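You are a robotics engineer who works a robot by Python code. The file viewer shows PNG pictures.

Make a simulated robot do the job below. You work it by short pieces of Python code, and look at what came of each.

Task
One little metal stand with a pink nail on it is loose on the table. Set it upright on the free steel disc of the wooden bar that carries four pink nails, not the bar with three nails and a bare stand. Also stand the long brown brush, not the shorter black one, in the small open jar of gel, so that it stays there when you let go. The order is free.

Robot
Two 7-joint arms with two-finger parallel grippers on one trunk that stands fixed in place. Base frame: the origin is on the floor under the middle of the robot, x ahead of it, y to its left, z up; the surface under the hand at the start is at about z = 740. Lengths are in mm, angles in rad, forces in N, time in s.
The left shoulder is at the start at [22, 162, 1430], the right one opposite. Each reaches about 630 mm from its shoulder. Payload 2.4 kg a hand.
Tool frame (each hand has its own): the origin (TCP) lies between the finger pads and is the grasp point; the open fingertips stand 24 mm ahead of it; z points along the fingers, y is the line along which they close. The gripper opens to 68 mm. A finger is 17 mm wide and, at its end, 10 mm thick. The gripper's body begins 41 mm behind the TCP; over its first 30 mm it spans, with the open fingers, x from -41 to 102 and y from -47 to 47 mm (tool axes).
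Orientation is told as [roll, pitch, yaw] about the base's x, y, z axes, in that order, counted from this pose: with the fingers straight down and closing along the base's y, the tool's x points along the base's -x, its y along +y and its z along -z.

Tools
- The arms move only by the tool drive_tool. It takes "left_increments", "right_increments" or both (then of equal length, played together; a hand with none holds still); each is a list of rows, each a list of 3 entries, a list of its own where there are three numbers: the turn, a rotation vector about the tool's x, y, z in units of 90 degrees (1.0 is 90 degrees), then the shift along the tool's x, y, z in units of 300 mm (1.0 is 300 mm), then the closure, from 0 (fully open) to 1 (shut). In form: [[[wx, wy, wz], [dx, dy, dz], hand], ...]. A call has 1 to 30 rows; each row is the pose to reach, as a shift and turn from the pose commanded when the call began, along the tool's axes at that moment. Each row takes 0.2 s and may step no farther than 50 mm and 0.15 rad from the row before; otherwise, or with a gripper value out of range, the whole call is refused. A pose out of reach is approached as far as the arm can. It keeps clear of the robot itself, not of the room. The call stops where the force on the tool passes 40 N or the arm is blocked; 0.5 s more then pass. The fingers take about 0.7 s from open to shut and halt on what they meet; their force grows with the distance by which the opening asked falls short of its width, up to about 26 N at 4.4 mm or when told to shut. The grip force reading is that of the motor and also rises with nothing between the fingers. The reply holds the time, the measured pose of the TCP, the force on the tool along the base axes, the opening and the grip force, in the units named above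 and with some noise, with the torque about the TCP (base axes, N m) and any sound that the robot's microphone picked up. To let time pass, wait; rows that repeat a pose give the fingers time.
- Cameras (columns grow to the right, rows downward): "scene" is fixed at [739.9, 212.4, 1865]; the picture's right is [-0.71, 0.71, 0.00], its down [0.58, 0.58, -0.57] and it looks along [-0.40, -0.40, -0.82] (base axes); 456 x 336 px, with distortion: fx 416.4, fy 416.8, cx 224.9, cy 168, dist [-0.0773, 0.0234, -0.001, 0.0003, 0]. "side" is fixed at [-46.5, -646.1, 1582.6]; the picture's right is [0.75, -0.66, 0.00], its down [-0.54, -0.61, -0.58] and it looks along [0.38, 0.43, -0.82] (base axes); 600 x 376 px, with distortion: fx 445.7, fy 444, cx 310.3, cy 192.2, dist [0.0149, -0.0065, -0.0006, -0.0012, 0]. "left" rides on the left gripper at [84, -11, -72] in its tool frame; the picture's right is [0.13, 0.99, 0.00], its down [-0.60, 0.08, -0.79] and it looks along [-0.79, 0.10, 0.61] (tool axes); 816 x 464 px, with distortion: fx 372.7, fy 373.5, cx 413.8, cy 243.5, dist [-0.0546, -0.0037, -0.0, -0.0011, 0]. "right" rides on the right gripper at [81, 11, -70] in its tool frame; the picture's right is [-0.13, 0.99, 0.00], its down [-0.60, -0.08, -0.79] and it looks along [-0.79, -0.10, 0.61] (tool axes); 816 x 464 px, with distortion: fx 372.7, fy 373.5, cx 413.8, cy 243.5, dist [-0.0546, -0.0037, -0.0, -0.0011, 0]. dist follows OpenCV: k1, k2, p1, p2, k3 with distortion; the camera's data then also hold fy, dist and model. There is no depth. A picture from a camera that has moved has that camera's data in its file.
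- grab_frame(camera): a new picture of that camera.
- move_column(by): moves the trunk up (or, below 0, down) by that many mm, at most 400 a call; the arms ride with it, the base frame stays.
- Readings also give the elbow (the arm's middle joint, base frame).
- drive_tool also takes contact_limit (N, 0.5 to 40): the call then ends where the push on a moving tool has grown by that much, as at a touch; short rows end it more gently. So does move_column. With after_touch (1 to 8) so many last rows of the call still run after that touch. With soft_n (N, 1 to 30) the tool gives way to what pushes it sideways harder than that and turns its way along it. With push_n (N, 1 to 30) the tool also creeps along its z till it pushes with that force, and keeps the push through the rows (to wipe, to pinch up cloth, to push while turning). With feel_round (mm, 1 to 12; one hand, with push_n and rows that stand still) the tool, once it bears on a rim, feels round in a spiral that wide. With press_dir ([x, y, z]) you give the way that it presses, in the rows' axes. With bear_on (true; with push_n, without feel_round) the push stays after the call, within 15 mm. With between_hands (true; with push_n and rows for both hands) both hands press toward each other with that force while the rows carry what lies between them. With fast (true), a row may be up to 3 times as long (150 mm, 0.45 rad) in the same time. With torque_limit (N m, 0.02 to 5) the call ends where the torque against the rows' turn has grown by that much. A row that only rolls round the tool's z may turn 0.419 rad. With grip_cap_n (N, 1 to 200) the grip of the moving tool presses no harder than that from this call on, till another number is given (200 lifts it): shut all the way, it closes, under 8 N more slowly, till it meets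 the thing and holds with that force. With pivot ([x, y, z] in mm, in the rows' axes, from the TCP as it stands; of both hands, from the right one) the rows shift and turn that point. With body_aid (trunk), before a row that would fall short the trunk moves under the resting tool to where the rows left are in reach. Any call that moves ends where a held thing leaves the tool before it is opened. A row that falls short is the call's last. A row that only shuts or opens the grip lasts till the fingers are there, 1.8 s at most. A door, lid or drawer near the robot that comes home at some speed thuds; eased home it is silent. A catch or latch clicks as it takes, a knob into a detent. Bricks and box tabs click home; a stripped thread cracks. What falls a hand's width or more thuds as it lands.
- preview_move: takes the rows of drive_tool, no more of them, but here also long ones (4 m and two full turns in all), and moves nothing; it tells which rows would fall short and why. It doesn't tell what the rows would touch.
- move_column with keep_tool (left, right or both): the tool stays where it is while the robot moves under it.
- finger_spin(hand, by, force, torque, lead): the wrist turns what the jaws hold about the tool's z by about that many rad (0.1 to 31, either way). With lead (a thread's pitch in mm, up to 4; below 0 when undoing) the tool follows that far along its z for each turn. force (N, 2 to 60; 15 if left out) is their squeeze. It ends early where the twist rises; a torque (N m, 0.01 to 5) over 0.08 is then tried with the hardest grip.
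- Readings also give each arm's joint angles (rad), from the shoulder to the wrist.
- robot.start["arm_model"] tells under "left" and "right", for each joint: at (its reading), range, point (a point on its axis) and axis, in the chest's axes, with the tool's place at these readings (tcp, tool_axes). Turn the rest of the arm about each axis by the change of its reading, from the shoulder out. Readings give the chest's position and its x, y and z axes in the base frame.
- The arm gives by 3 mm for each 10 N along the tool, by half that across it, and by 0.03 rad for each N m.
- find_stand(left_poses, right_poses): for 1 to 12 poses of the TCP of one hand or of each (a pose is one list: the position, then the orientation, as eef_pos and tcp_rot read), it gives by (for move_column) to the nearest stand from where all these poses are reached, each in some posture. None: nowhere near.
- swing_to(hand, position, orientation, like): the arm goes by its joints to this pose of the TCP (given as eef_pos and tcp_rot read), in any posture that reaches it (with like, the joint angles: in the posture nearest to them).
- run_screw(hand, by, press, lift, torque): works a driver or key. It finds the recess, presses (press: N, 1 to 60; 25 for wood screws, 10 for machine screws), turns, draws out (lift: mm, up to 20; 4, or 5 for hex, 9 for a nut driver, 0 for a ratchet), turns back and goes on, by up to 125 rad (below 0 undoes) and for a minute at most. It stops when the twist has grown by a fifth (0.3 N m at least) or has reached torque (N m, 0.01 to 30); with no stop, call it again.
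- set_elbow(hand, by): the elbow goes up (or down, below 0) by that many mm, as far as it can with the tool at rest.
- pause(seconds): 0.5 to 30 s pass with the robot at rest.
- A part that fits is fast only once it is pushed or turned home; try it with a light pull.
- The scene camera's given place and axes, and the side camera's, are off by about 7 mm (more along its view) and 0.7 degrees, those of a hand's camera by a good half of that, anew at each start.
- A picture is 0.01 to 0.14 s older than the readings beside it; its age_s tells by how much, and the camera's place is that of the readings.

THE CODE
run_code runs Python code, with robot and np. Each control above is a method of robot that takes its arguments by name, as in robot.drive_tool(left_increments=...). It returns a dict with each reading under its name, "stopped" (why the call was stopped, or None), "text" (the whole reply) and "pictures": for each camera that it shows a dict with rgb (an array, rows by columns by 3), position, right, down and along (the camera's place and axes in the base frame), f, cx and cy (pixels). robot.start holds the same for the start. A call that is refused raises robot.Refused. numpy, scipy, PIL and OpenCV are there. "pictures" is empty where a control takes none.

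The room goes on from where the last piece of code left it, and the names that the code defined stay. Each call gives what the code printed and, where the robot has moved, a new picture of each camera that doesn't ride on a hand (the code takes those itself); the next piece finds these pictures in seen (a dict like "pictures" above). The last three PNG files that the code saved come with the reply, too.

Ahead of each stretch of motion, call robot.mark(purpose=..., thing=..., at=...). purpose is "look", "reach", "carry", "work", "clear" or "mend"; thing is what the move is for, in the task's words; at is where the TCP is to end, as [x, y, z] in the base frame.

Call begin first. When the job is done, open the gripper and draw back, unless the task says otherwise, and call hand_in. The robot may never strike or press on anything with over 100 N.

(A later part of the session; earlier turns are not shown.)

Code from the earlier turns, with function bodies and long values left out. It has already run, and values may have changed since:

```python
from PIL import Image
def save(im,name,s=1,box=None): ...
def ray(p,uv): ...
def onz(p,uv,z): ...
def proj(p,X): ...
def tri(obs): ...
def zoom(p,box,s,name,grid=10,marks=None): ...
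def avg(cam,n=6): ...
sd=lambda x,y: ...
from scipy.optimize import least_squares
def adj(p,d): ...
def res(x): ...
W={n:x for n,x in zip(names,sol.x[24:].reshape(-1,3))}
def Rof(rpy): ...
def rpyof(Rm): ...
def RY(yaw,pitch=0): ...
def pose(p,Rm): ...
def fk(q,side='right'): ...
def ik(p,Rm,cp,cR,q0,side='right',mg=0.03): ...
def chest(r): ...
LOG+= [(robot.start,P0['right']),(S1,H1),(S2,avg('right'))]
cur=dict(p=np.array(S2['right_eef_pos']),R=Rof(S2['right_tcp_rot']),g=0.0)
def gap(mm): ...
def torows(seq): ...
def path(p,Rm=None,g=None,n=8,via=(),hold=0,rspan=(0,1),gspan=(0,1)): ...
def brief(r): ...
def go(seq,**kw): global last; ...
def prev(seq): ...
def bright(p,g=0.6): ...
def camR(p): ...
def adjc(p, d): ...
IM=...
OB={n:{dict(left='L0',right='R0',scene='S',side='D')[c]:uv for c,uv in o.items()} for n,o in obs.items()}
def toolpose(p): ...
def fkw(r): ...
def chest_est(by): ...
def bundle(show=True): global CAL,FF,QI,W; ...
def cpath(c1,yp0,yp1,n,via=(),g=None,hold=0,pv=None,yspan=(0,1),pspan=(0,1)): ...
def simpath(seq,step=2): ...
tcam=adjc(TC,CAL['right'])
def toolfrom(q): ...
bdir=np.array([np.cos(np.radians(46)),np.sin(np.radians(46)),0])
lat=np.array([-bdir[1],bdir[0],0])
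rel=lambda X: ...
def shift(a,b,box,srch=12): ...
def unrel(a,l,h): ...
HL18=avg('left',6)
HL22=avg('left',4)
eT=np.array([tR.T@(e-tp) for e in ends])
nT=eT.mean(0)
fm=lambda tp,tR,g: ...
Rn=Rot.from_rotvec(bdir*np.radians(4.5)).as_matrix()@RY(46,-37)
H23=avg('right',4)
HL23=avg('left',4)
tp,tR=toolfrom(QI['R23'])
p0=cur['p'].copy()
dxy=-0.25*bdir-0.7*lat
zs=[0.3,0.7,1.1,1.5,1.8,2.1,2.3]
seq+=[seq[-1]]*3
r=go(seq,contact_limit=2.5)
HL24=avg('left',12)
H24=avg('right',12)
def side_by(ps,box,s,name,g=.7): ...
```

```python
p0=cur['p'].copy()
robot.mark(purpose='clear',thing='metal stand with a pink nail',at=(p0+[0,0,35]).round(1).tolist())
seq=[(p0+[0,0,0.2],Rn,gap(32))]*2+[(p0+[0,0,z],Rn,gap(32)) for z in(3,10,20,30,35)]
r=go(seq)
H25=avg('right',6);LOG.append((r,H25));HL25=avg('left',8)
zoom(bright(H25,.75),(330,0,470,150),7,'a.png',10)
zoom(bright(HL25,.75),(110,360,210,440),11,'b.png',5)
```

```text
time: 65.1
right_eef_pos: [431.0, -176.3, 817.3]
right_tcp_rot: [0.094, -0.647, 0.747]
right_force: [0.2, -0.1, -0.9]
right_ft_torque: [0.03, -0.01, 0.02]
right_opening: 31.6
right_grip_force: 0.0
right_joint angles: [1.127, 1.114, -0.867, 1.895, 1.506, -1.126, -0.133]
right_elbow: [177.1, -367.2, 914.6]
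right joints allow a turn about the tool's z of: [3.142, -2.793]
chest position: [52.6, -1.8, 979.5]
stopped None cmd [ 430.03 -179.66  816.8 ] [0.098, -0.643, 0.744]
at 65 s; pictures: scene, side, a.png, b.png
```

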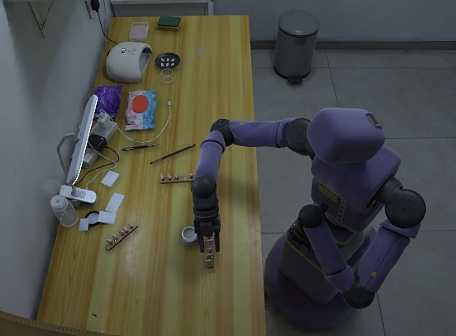

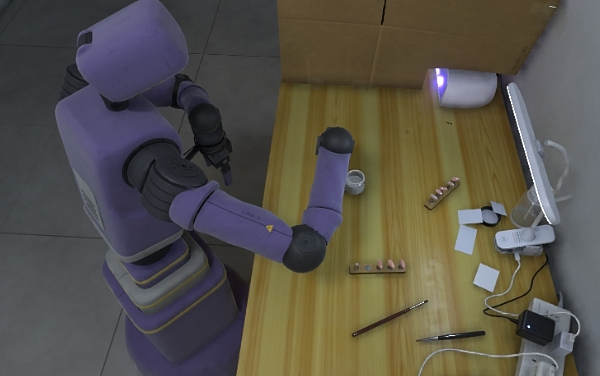

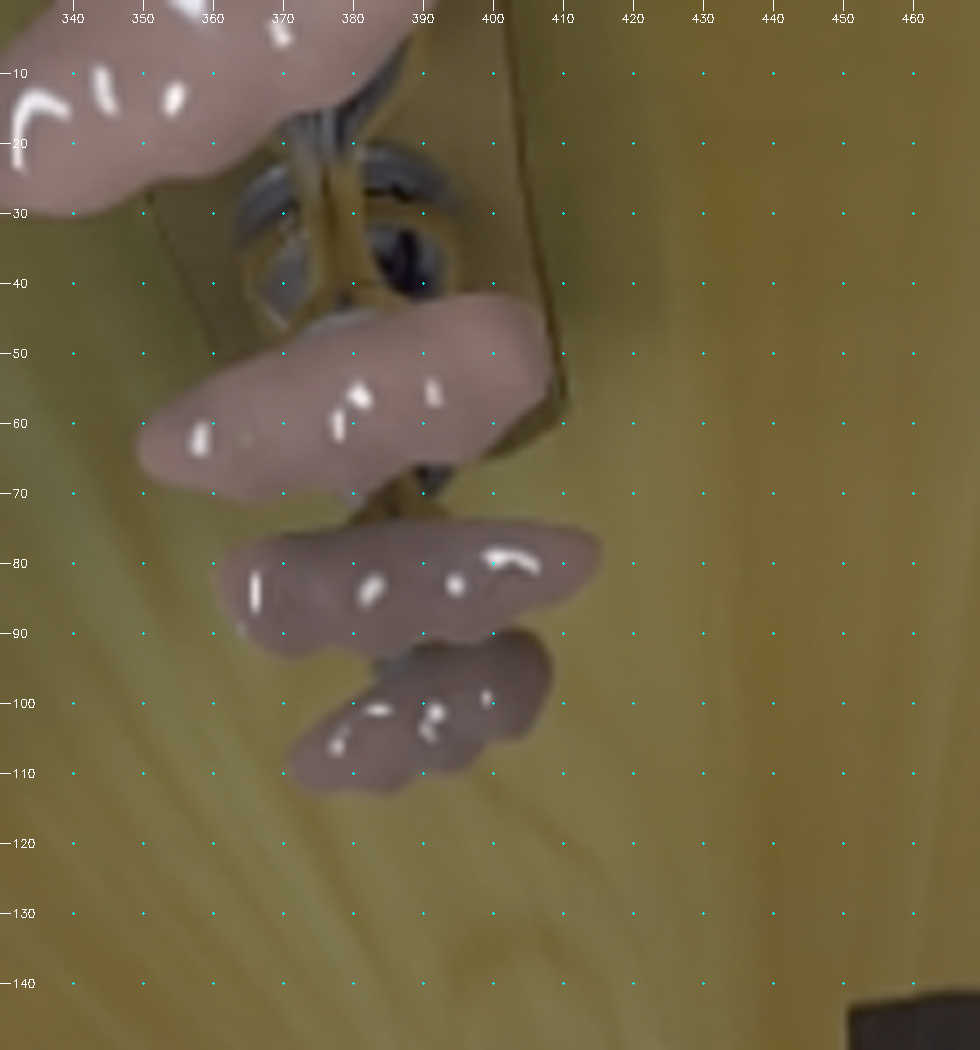

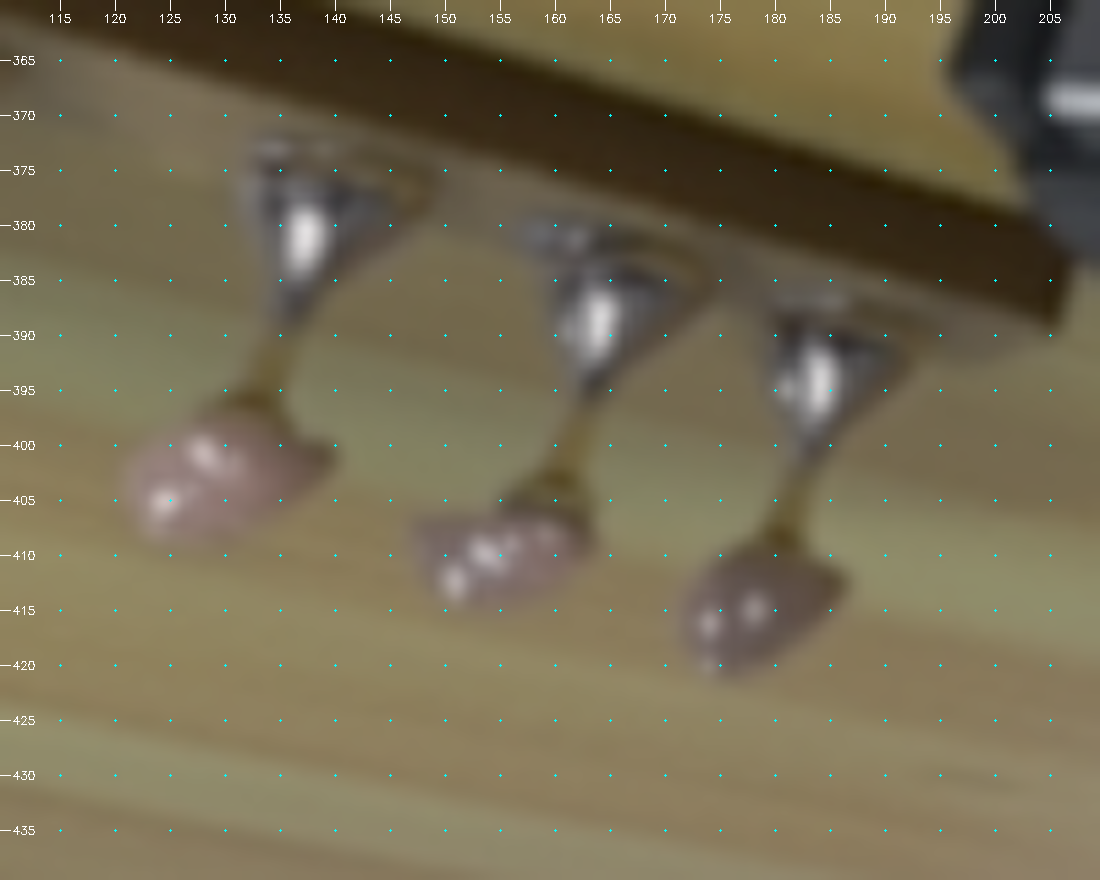

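```python
# pose of both cameras relative to the (shifted) bar
def refit(q0,uvs,sig=(4,0.003)):
    f=lambda e:np.r_[(proj(adjc(q0,e),[W[n] for n in uvs])-np.array(list(uvs.values()))).ravel()/0.5,e[:3]/sig[0],e[3:]/sig[1]]
    s=least_squares(f,np.zeros(6),x_scale='jac');return adjc(q0,s.x),s.cost
def moved(q,d): q=dict(q);q['position']=q['position']+d;return q
print(shift(HL22,HL25,(125,372,150,402),8),shift(HL22,HL25,(179,385,198,420),8),shift(HL22,HL25,(160,384,172,398),6))
ql25=moved(QI['L22'],3.3*bdir);print(proj(ql25,[W['n3'],W['n5']])-proj(QI['L22'],[W['n3'],W['n5']]))
qr25,c=refit(moved(adjc(H25,CAL['right']),3.3*bdir),dict(n3tip=(349,63.8),n3back=(408.5,50.5),barc=(410.5,58.5),n3=(379.3,56.5),n5=(390,101.5),n5tip=(370.5,109)),(1,0.002));print(c)
print('nail',rel(tri([(qr25,(387.5,82.7)),(ql25,(155,410.3))])[0]),'stem top',rel(tri([(qr25,(386,72.5)),(ql25,(160.5,403))])[0]))
circ=lambda c,r,n=40:[c+r*np.array([np.cos(a),np.sin(a),0]) for a in np.linspace(0,2*np.pi,n,endpoint=False)]
mk=circ(W['disc'],5.3)+circ(unrel(2.2,0.1,1.5),5.5)+circ(unrel(2.2,.1,18.9),2.8,16)
zoom(bright(H25,.75),(345,10,425,120),10,'a.png',5,proj(qr25,mk))
zoom(bright(HL25,.75),(140,372,185,422),20,'b.png',5,proj(ql25,mk))
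```

```text
(array([-4.38, -1.25]), 0.87) (array([-4., -1.]), 0.86) (array([0.25, 0.75]), 0.75)
[[-4.84 -1.16]
 [-4.24 -0.94]]
2.531800436703577
nail [ 0.59  0.04 20.52] stem top [ 2.76 -0.13 15.18]
at 65 s; pictures: a.png, b.png
```

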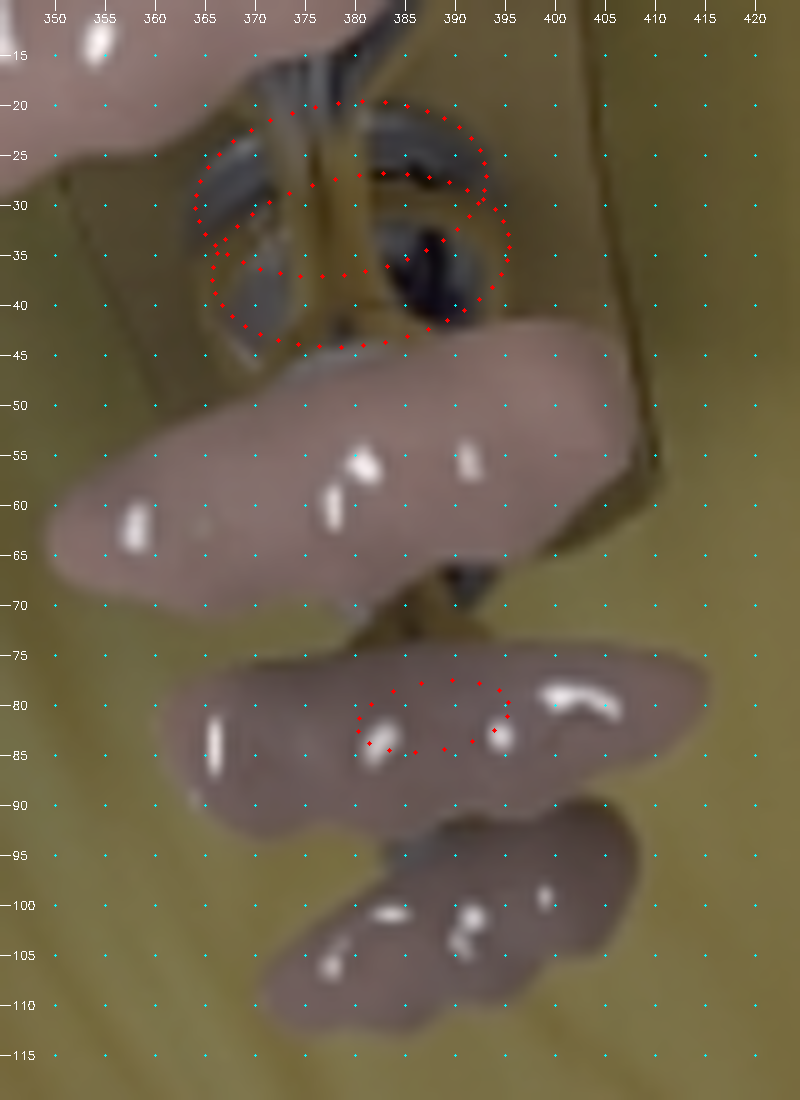

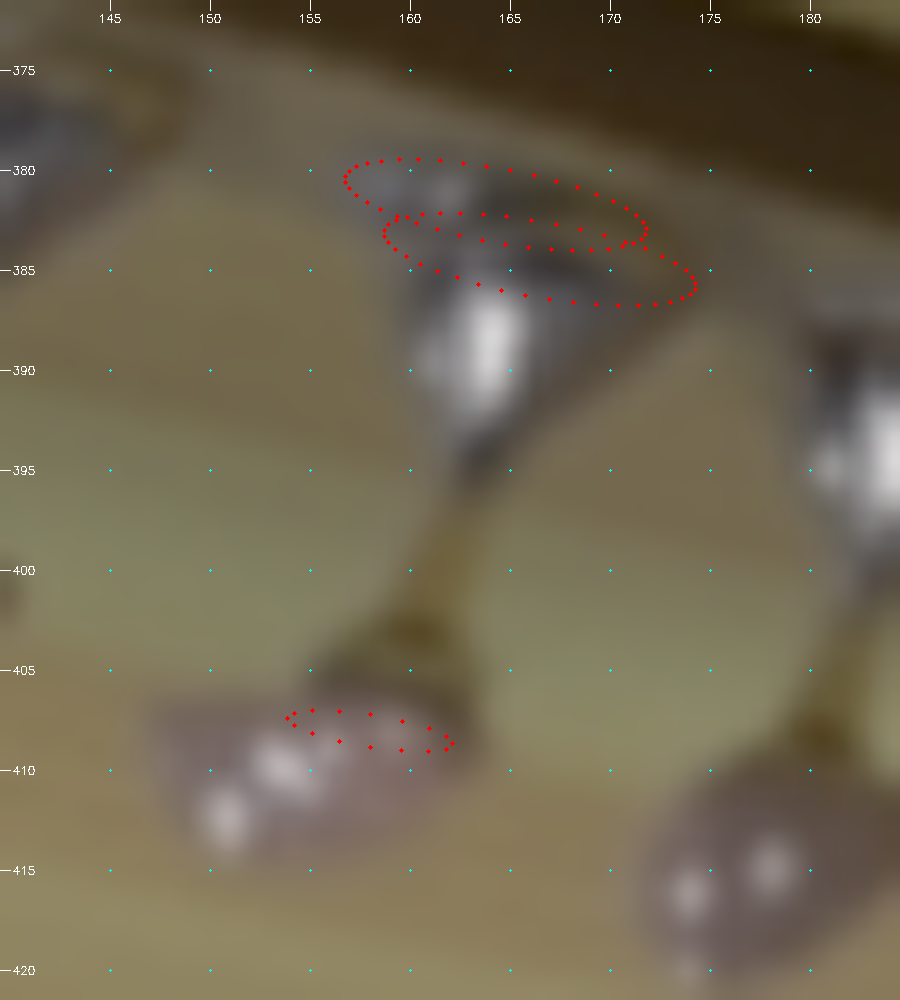

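```python
BS=-3.15*bdir   # the bar's shift; rel() stays in the bar's frame
Rw=RY(46,-4);ct3=np.array([-1.5,0,19.5]);off=np.array([0.1,-1.4,1.75])
pg3=unrel(0.6,0.1,19.6)+BS-Rw@ct3+off
seq=path(pg3+[0,0,7],Rw,gap(27),n=9,via=[pg3+[0,0,25]],rspan=(0,0.9),hold=1)
robot.mark(purpose='mend',thing='pink nail on the stand',at=pg3.round(1).tolist())
r=go(seq)
H26=avg('right',6);LOG.append((r,H26));HL26=avg('left',6)
zoom(bright(H26,.7),(345,85,465,225),8,'a.png',5)
zoom(bright(HL26,.75),(110,360,210,440),11,'b.png',5)
```

```text
time: 67.2
right_eef_pos: [438.3, -168.7, 793.5]
right_tcp_rot: [-0.001, -0.073, 0.801]
right_force: [-0.2, 0.1, 0.8]
right_ft_torque: [-0.01, -0.01, -0.02]
right_opening: 28.4
right_grip_force: 0.0
right_joint angles: [1.417, 0.749, -1.112, 1.602, 1.316, -1.716, -0.035]
right_elbow: [249.8, -308.0, 922.4]
right joints allow a turn about the tool's z of: [3.142, -2.967]
chest position: [53.1, -1.5, 979.4]
stopped None cmd [ 437.24 -171.43  793.41] [-0.0, -0.07, 0.803]
at 67 s; pictures: scene, side, a.png, b.png
```

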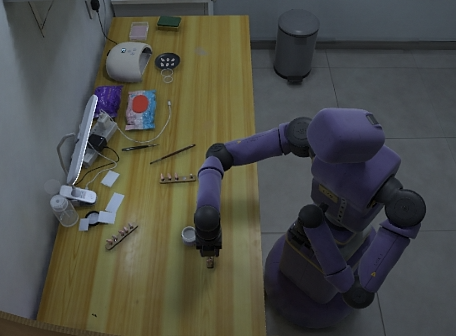

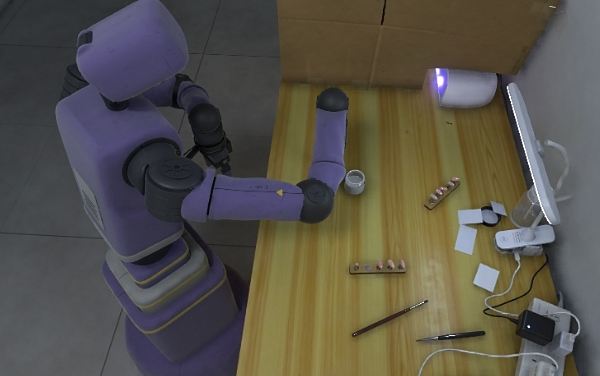

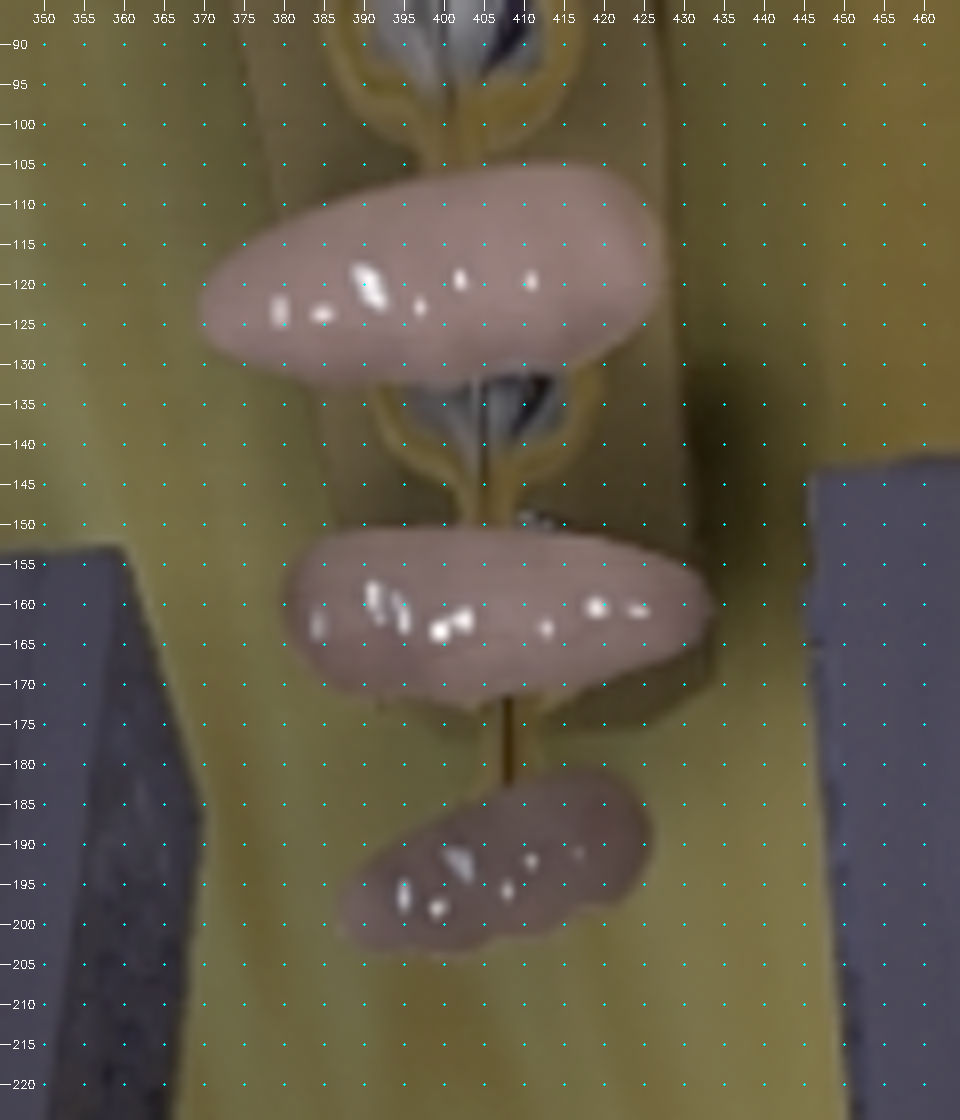

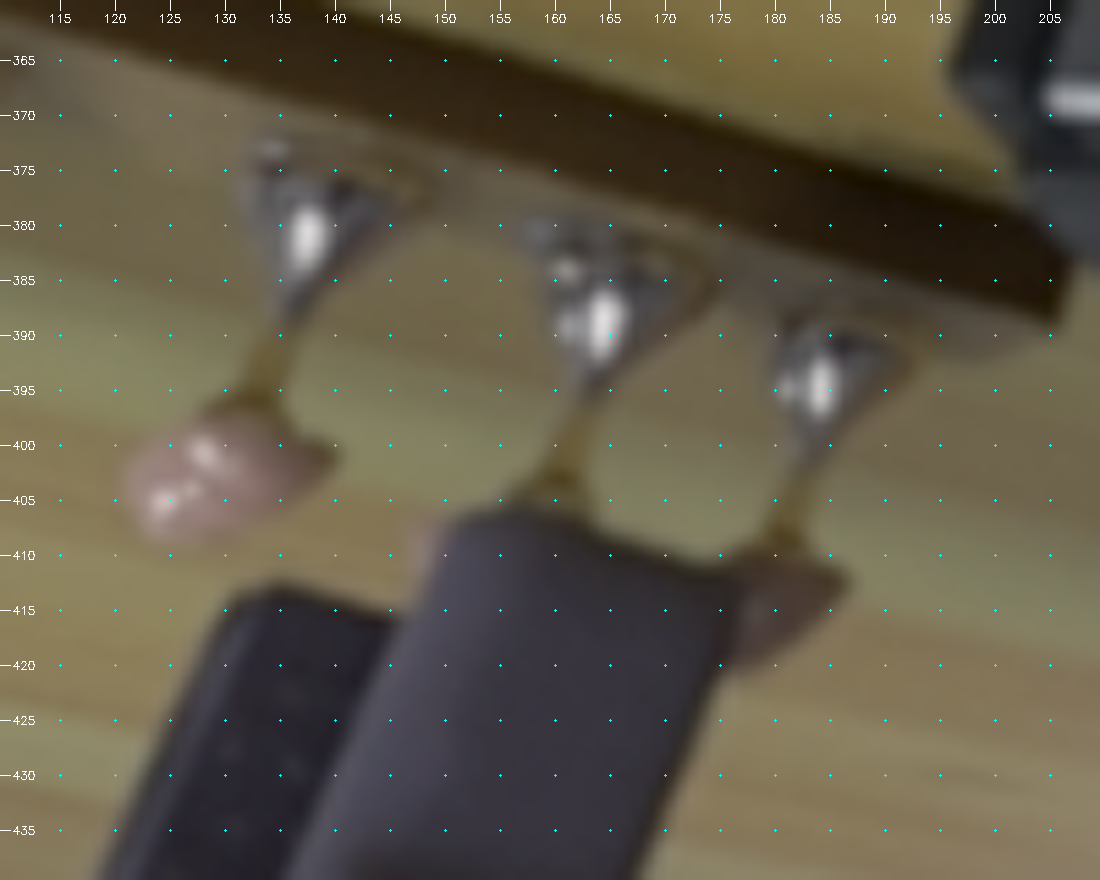

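```python
qr26,c=refit(moved(adjc(H26,CAL['right']),-BS),dict(n3tip=(369.3,123.3),n3back=(427.8,117),barc=(434,169),n3=(399.7,118.5),n5=(406.7,192.3),n5tip=(386.3,198.5)),(1,0.002))
tp,tR=toolfrom(qr26);print(c,rel(tp+tR@ct3))
e0=tri([(qr26,(379.7,160.3)),(qr25,(360.5,82))])[0];e1=tri([(qr26,(433.5,160.3)),(qr25,(415.5,78))])[0];nc=tri([(qr26,(405.7,161.3)),(qr25,(387.5,82.7)),(ql25,(155,410.3))])[0]
print(rel(e0),rel(e1),rel(nc))
goal=unrel(rel(nc)[0],rel((e0+e1)/2)[1],19.8);d=goal-(tp+tR@ct3);print(d)
Rw2=RY(43,-4);c0=cur['p']+cur['R']@ct3
seq=cpath(c0+d,(46,-4),(43,-4),5,pv=ct3,g=gap(24))
r=go(seq)
H27=avg('right',4);LOG.append((r,H27))
zoom(bright(H27,.7),(345,85,465,225),8,'a.png',5,proj(tcam,[ct3+[0,y,0] for y in(-10,0,10)]))
```

```text
4.28896978925529 [ 1.51  0.1  27.09]
[ 1.67 -9.88 17.37] [ 2.17 10.18 19.76] [ 0.57  0.06 20.51]
[-0.69 -0.65 -7.29]
time: 68.5
right_eef_pos: [436.5, -169.4, 785.4]
right_tcp_rot: [-0.006, -0.07, 0.756]
right_force: [0.3, -0.3, -0.5]
right_ft_torque: [-0.03, -0.01, -0.02]
right_opening: 24.5
right_grip_force: 0.0
right_joint angles: [1.393, 0.756, -1.115, 1.616, 1.297, -1.698, 0.016]
right_elbow: [247.3, -309.7, 916.8]
right joints allow a turn about the tool's z of: [3.142, -2.967]
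chest position: [53.0, -1.4, 979.4]
stopped None cmd [ 436.44 -171.97  786.12] [0.0, -0.07, 0.75]
at 68 s; pictures: scene, side, a.png
```

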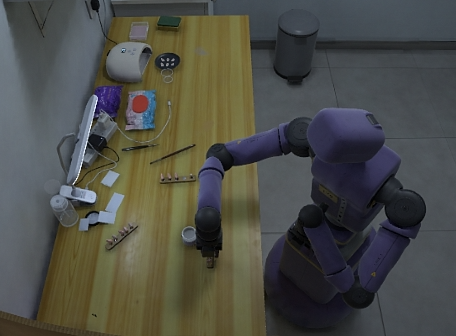

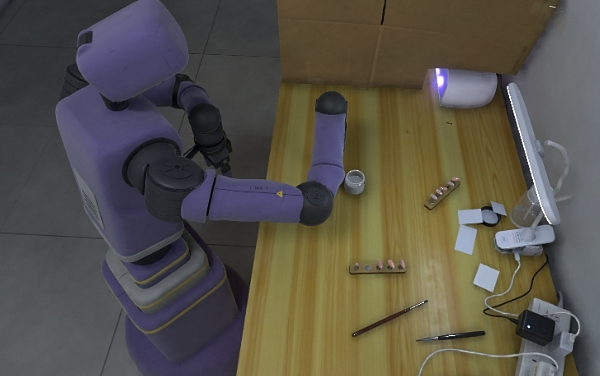

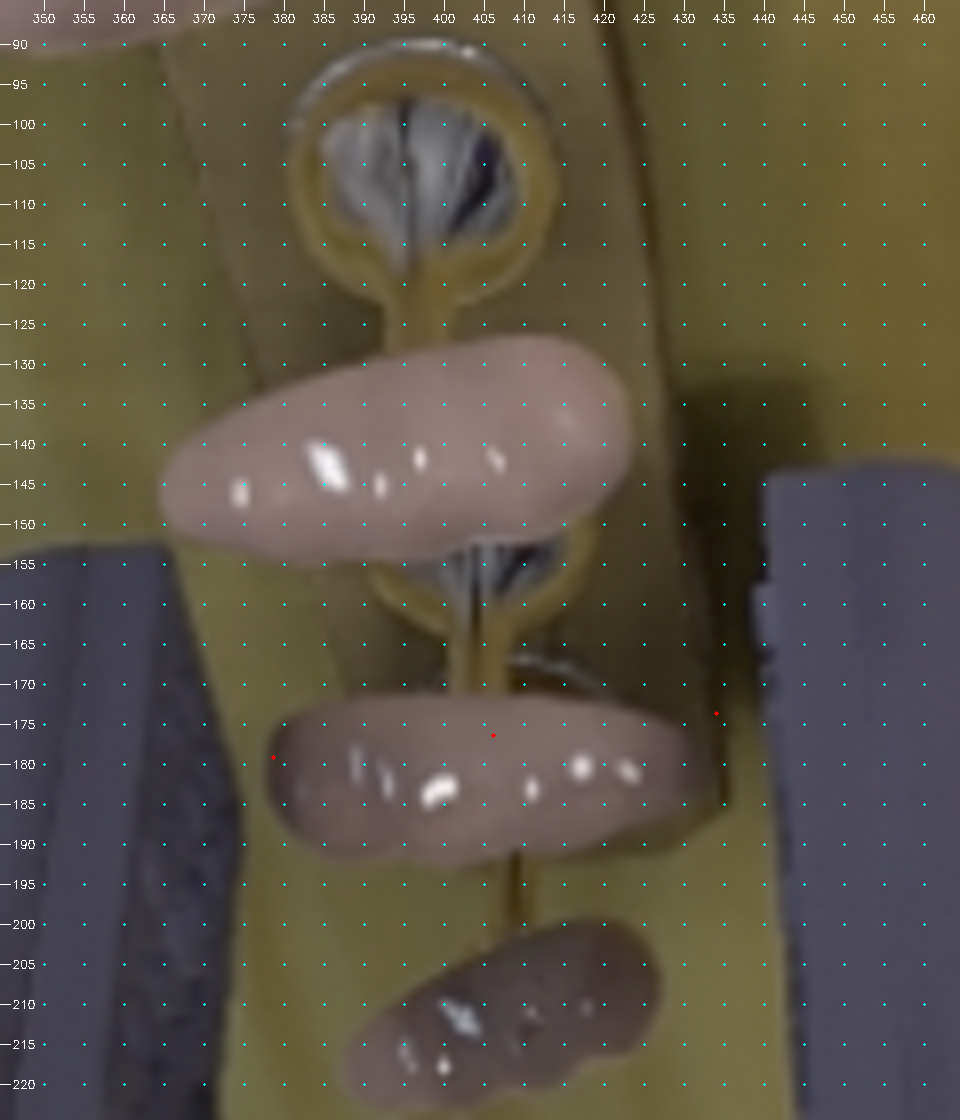

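```python
HL27=avg('left',6)
p0=cur['p'].copy()
r=go([(p0,Rw2,1.0)]*2+[(p0+[0,0,z],Rw2,1.0) for z in(0.4,0.9,1.3)],grip_cap_n=4)
H28=avg('right',4);LOG.append((r,H28));HL28=avg('left',6)
zoom(bright(H28,.7),(345,85,465,225),8,'a.png',5,proj(tcam,[ct3+[0,y,0] for y in(-10,0,10)]))
side_by([HL27,HL28],(115,360,210,412),11,'b.png')
def shifts(a,b): print('n1',shift(a,b,(55,338,90,395),7),'n3',shift(a,b,(128,372,148,396),7),'s4',shift(a,b,(159,383,173,397),7),'n5',shift(a,b,(178,386,194,404),7))
shifts(HL27,HL28)
```

```text
time: 70.2
right_eef_pos: [436.3, -169.7, 786.8]
right_tcp_rot: [-0.002, -0.069, 0.754]
right_force: [0.3, -0.3, -0.2]
right_ft_torque: [-0.02, -0.01, 0.0]
right_opening: 19.1
right_grip_force: 4.2
right_joint angles: [1.398, 0.754, -1.112, 1.613, 1.302, -1.705, 0.016]
right_elbow: [249.1, -307.7, 915.5]
right joints allow a turn about the tool's z of: [3.142, -2.967]
chest position: [53.1, -1.4, 979.4]
stopped None cmd [ 436.44 -171.97  787.42] [0.0, -0.07, 0.75]
n1 (array([0.12, 0.  ]), 0.99) n3 (array([ 0.38, -0.25]), 0.96) s4 (array([ 0.38, -0.12]), 0.89) n5 (array([ 1.88, -0.25]), 0.72)
at 70 s; pictures: scene, side, a.png, b.png
```

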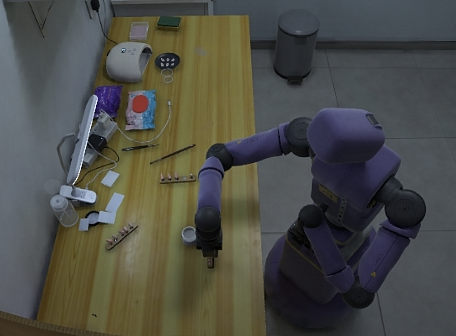

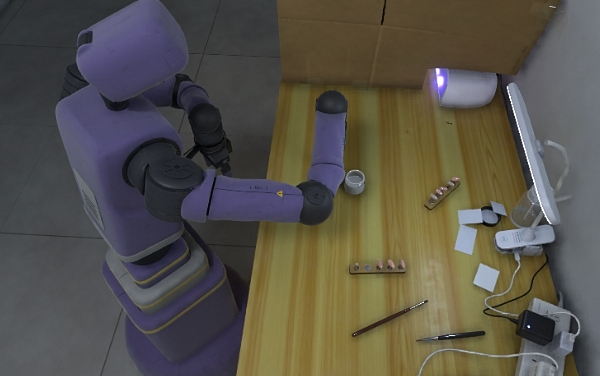

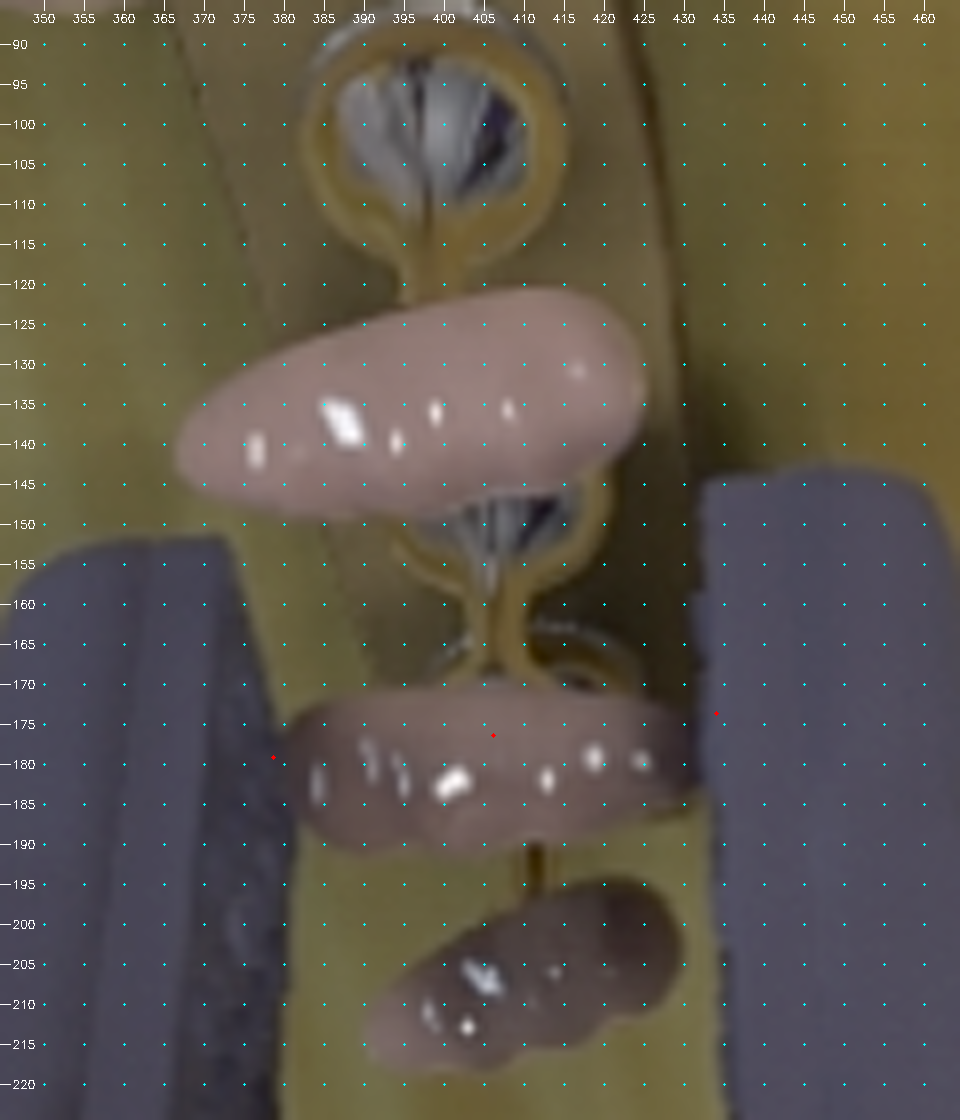

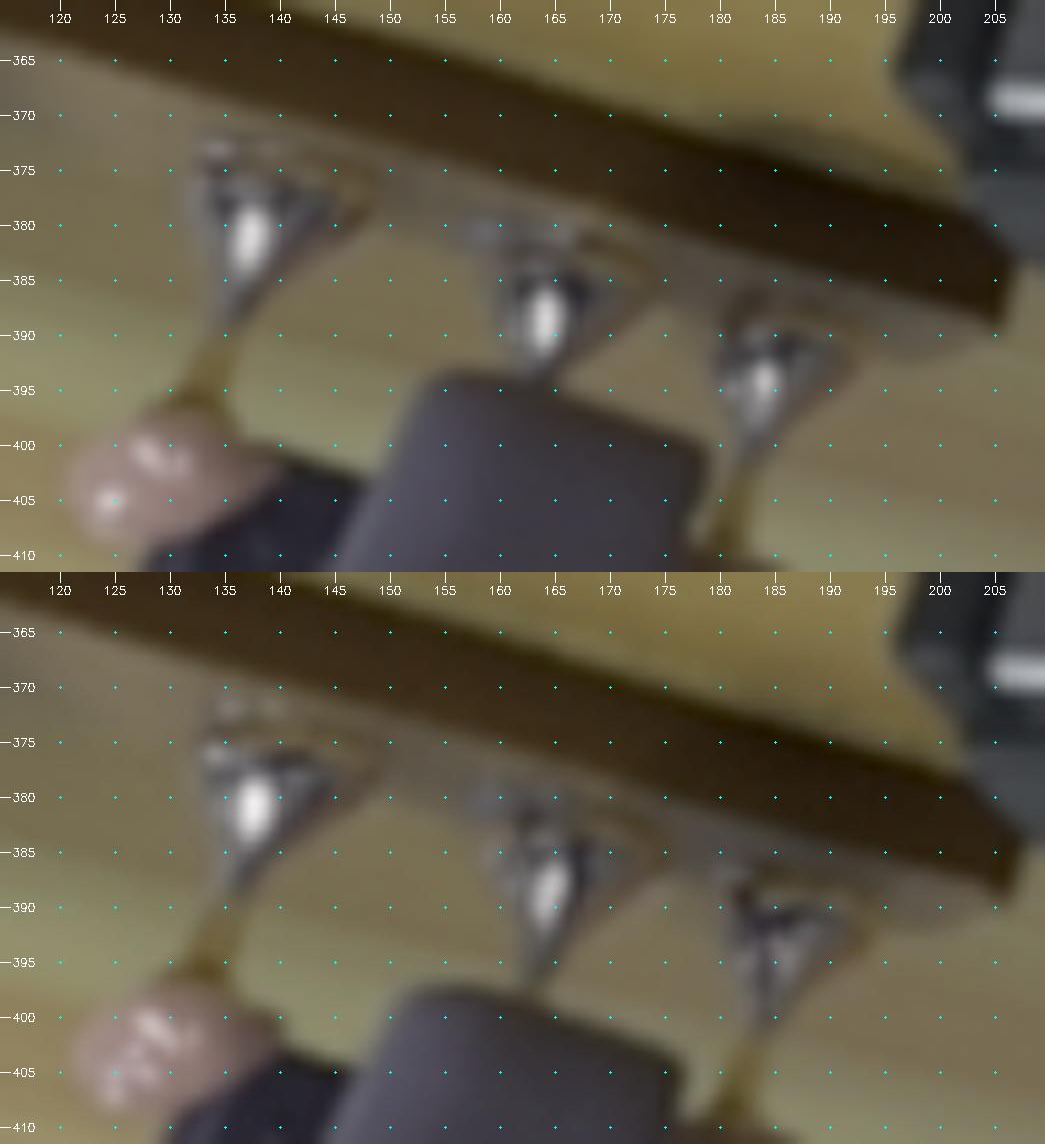

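```python
p0=cur['p'].copy();dxy=1.6*bdir+0.9*lat
zs=[0,0.4,1.0,1.5,1.9,2.3,2.6]
seq=[(p0+dxy*min(1,(i+1)/2)+[0,0,-z],Rw2,1.0) for i,z in enumerate(zs)];seq+=[seq[-1]]*3
robot.mark(purpose='mend',thing='pink nail on the stand',at=seq[-1][0].round(1).tolist())
r=go(seq,contact_limit=4)
H29=avg('right',4);LOG.append((r,H29));HL29=avg('left',6)
zoom(bright(H29,.7),(345,85,465,225),8,'a.png',5)
side_by([HL28,HL29],(115,360,210,412),11,'b.png');shifts(HL28,HL29);print(shift(HL28,HL29,(147,396,160,410),8))
```

```text
time: 72.3
right_eef_pos: [438.7, -168.0, 786.2]
right_tcp_rot: [-0.002, -0.069, 0.754]
right_force: [-0.6, 0.3, 0.3]
right_mean force: [-0.21, 0.39, -0.16]
right_ft_torque: [-0.05, -0.01, 0.0]
right_opening: 19.1
right_grip_force: 4.2
right_joint angles: [1.396, 0.745, -1.115, 1.599, 1.295, -1.7, 0.01]
right_elbow: [248.3, -309.8, 916.4]
right joints allow a turn about the tool's z of: [3.142, -2.967]
chest position: [53.1, -1.4, 979.4]
stopped None cmd [ 436.91 -170.19  784.82] [0.0, -0.07, 0.75]
n1 (array([ 0.12, -0.12]), 0.99) n3 (array([0., 0.]), 0.98) s4 (array([ 0.25, -0.38]), 0.95) n5 (array([ 0.38, -0.75]), 0.84)
(array([ 4.  , -2.25]), 0.98)
at 72 s; pictures: scene, side, a.png, b.png
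```

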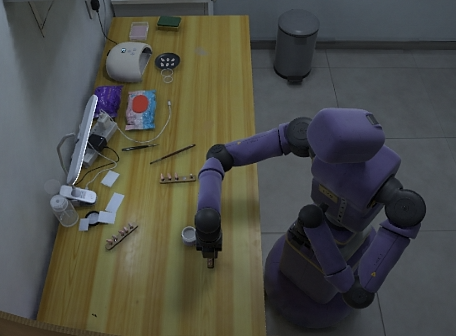

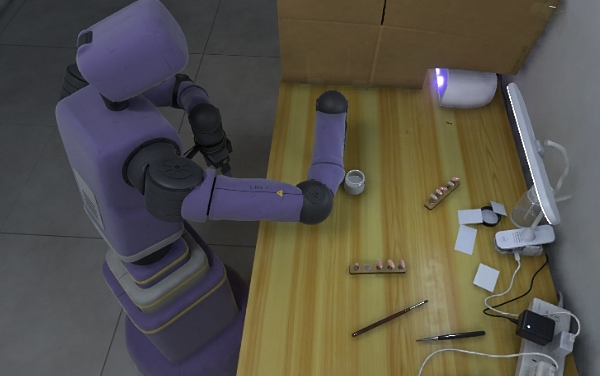

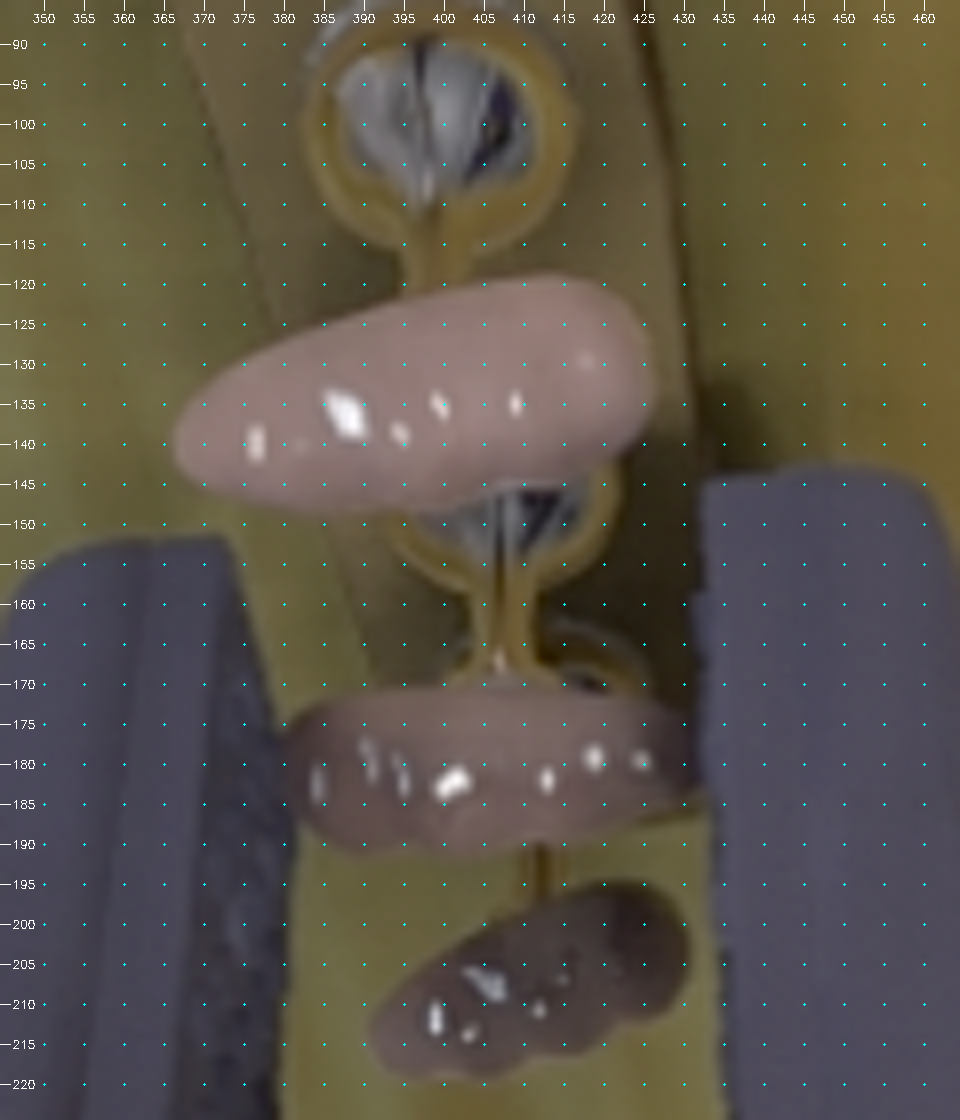

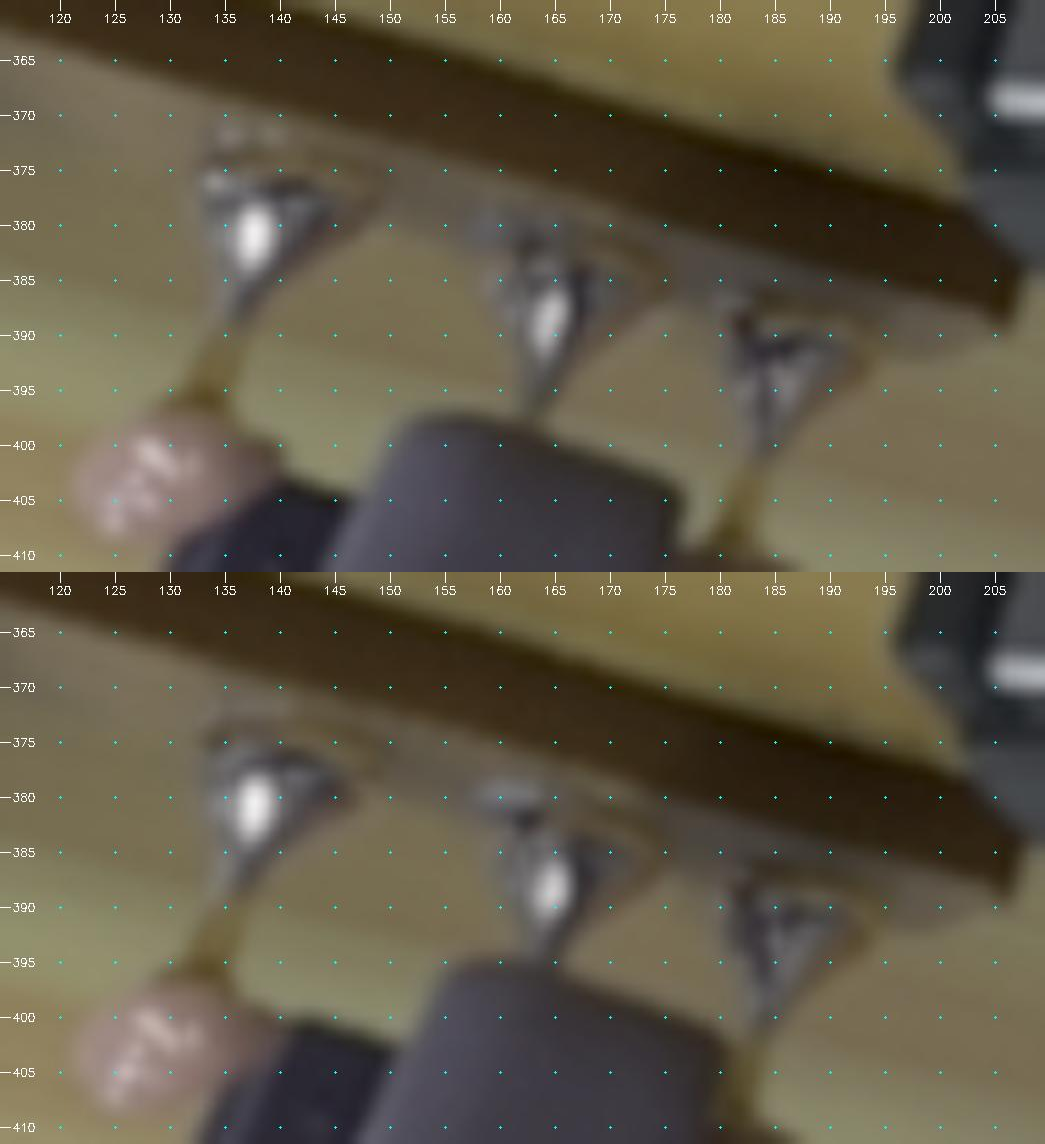

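```python
p0=cur['p'].copy();dxy=-0.4*bdir+0.6*lat
zs=[0.1,0.5,0.8,1.0]
seq=[(p0+dxy+[0,0,-z],Rw2,1.0) for i,z in enumerate(zs)];seq+=[seq[-1]]*3
r=go(seq,contact_limit=5)
H30=avg('right',4);LOG.append((r,H30));HL30=avg('left',6)
zoom(bright(H30,.7),(345,85,465,225),8,'a.png',5)
side_by([HL29,HL30],(115,360,210,412),11,'b.png');shifts(HL29,HL30);print(shift(HL29,HL30,(150,393,162,408),8))
```

```text
time: 73.9
right_eef_pos: [438.4, -168.3, 785.7]
right_tcp_rot: [-0.002, -0.069, 0.754]
right_force: [-0.6, 0.1, 0.4]
right_mean force: [0.1, 0.22, 0.54]
right_ft_torque: [0.01, -0.01, -0.02]
right_opening: 19.1
right_grip_force: 4.4
right_joint angles: [1.395, 0.745, -1.115, 1.6, 1.295, -1.698, 0.01]
right_elbow: [250.4, -305.2, 915.9]
right joints allow a turn about the tool's z of: [3.142, -2.967]
chest position: [53.0, -1.4, 979.4]
stopped None cmd [ 436.2  -170.06  783.82] [0.0, -0.07, 0.75]
n1 (array([-1.88, -0.38]), 0.96) n3 (array([-1.88, -0.5 ]), 0.97) s4 (array([0.25, 0.  ]), 0.96) n5 (array([-1.5 , -0.88]), 0.92)
(array([-0.38, -0.88]), 0.99)
at 74 s; pictures: scene, side, a.png, b.png
```

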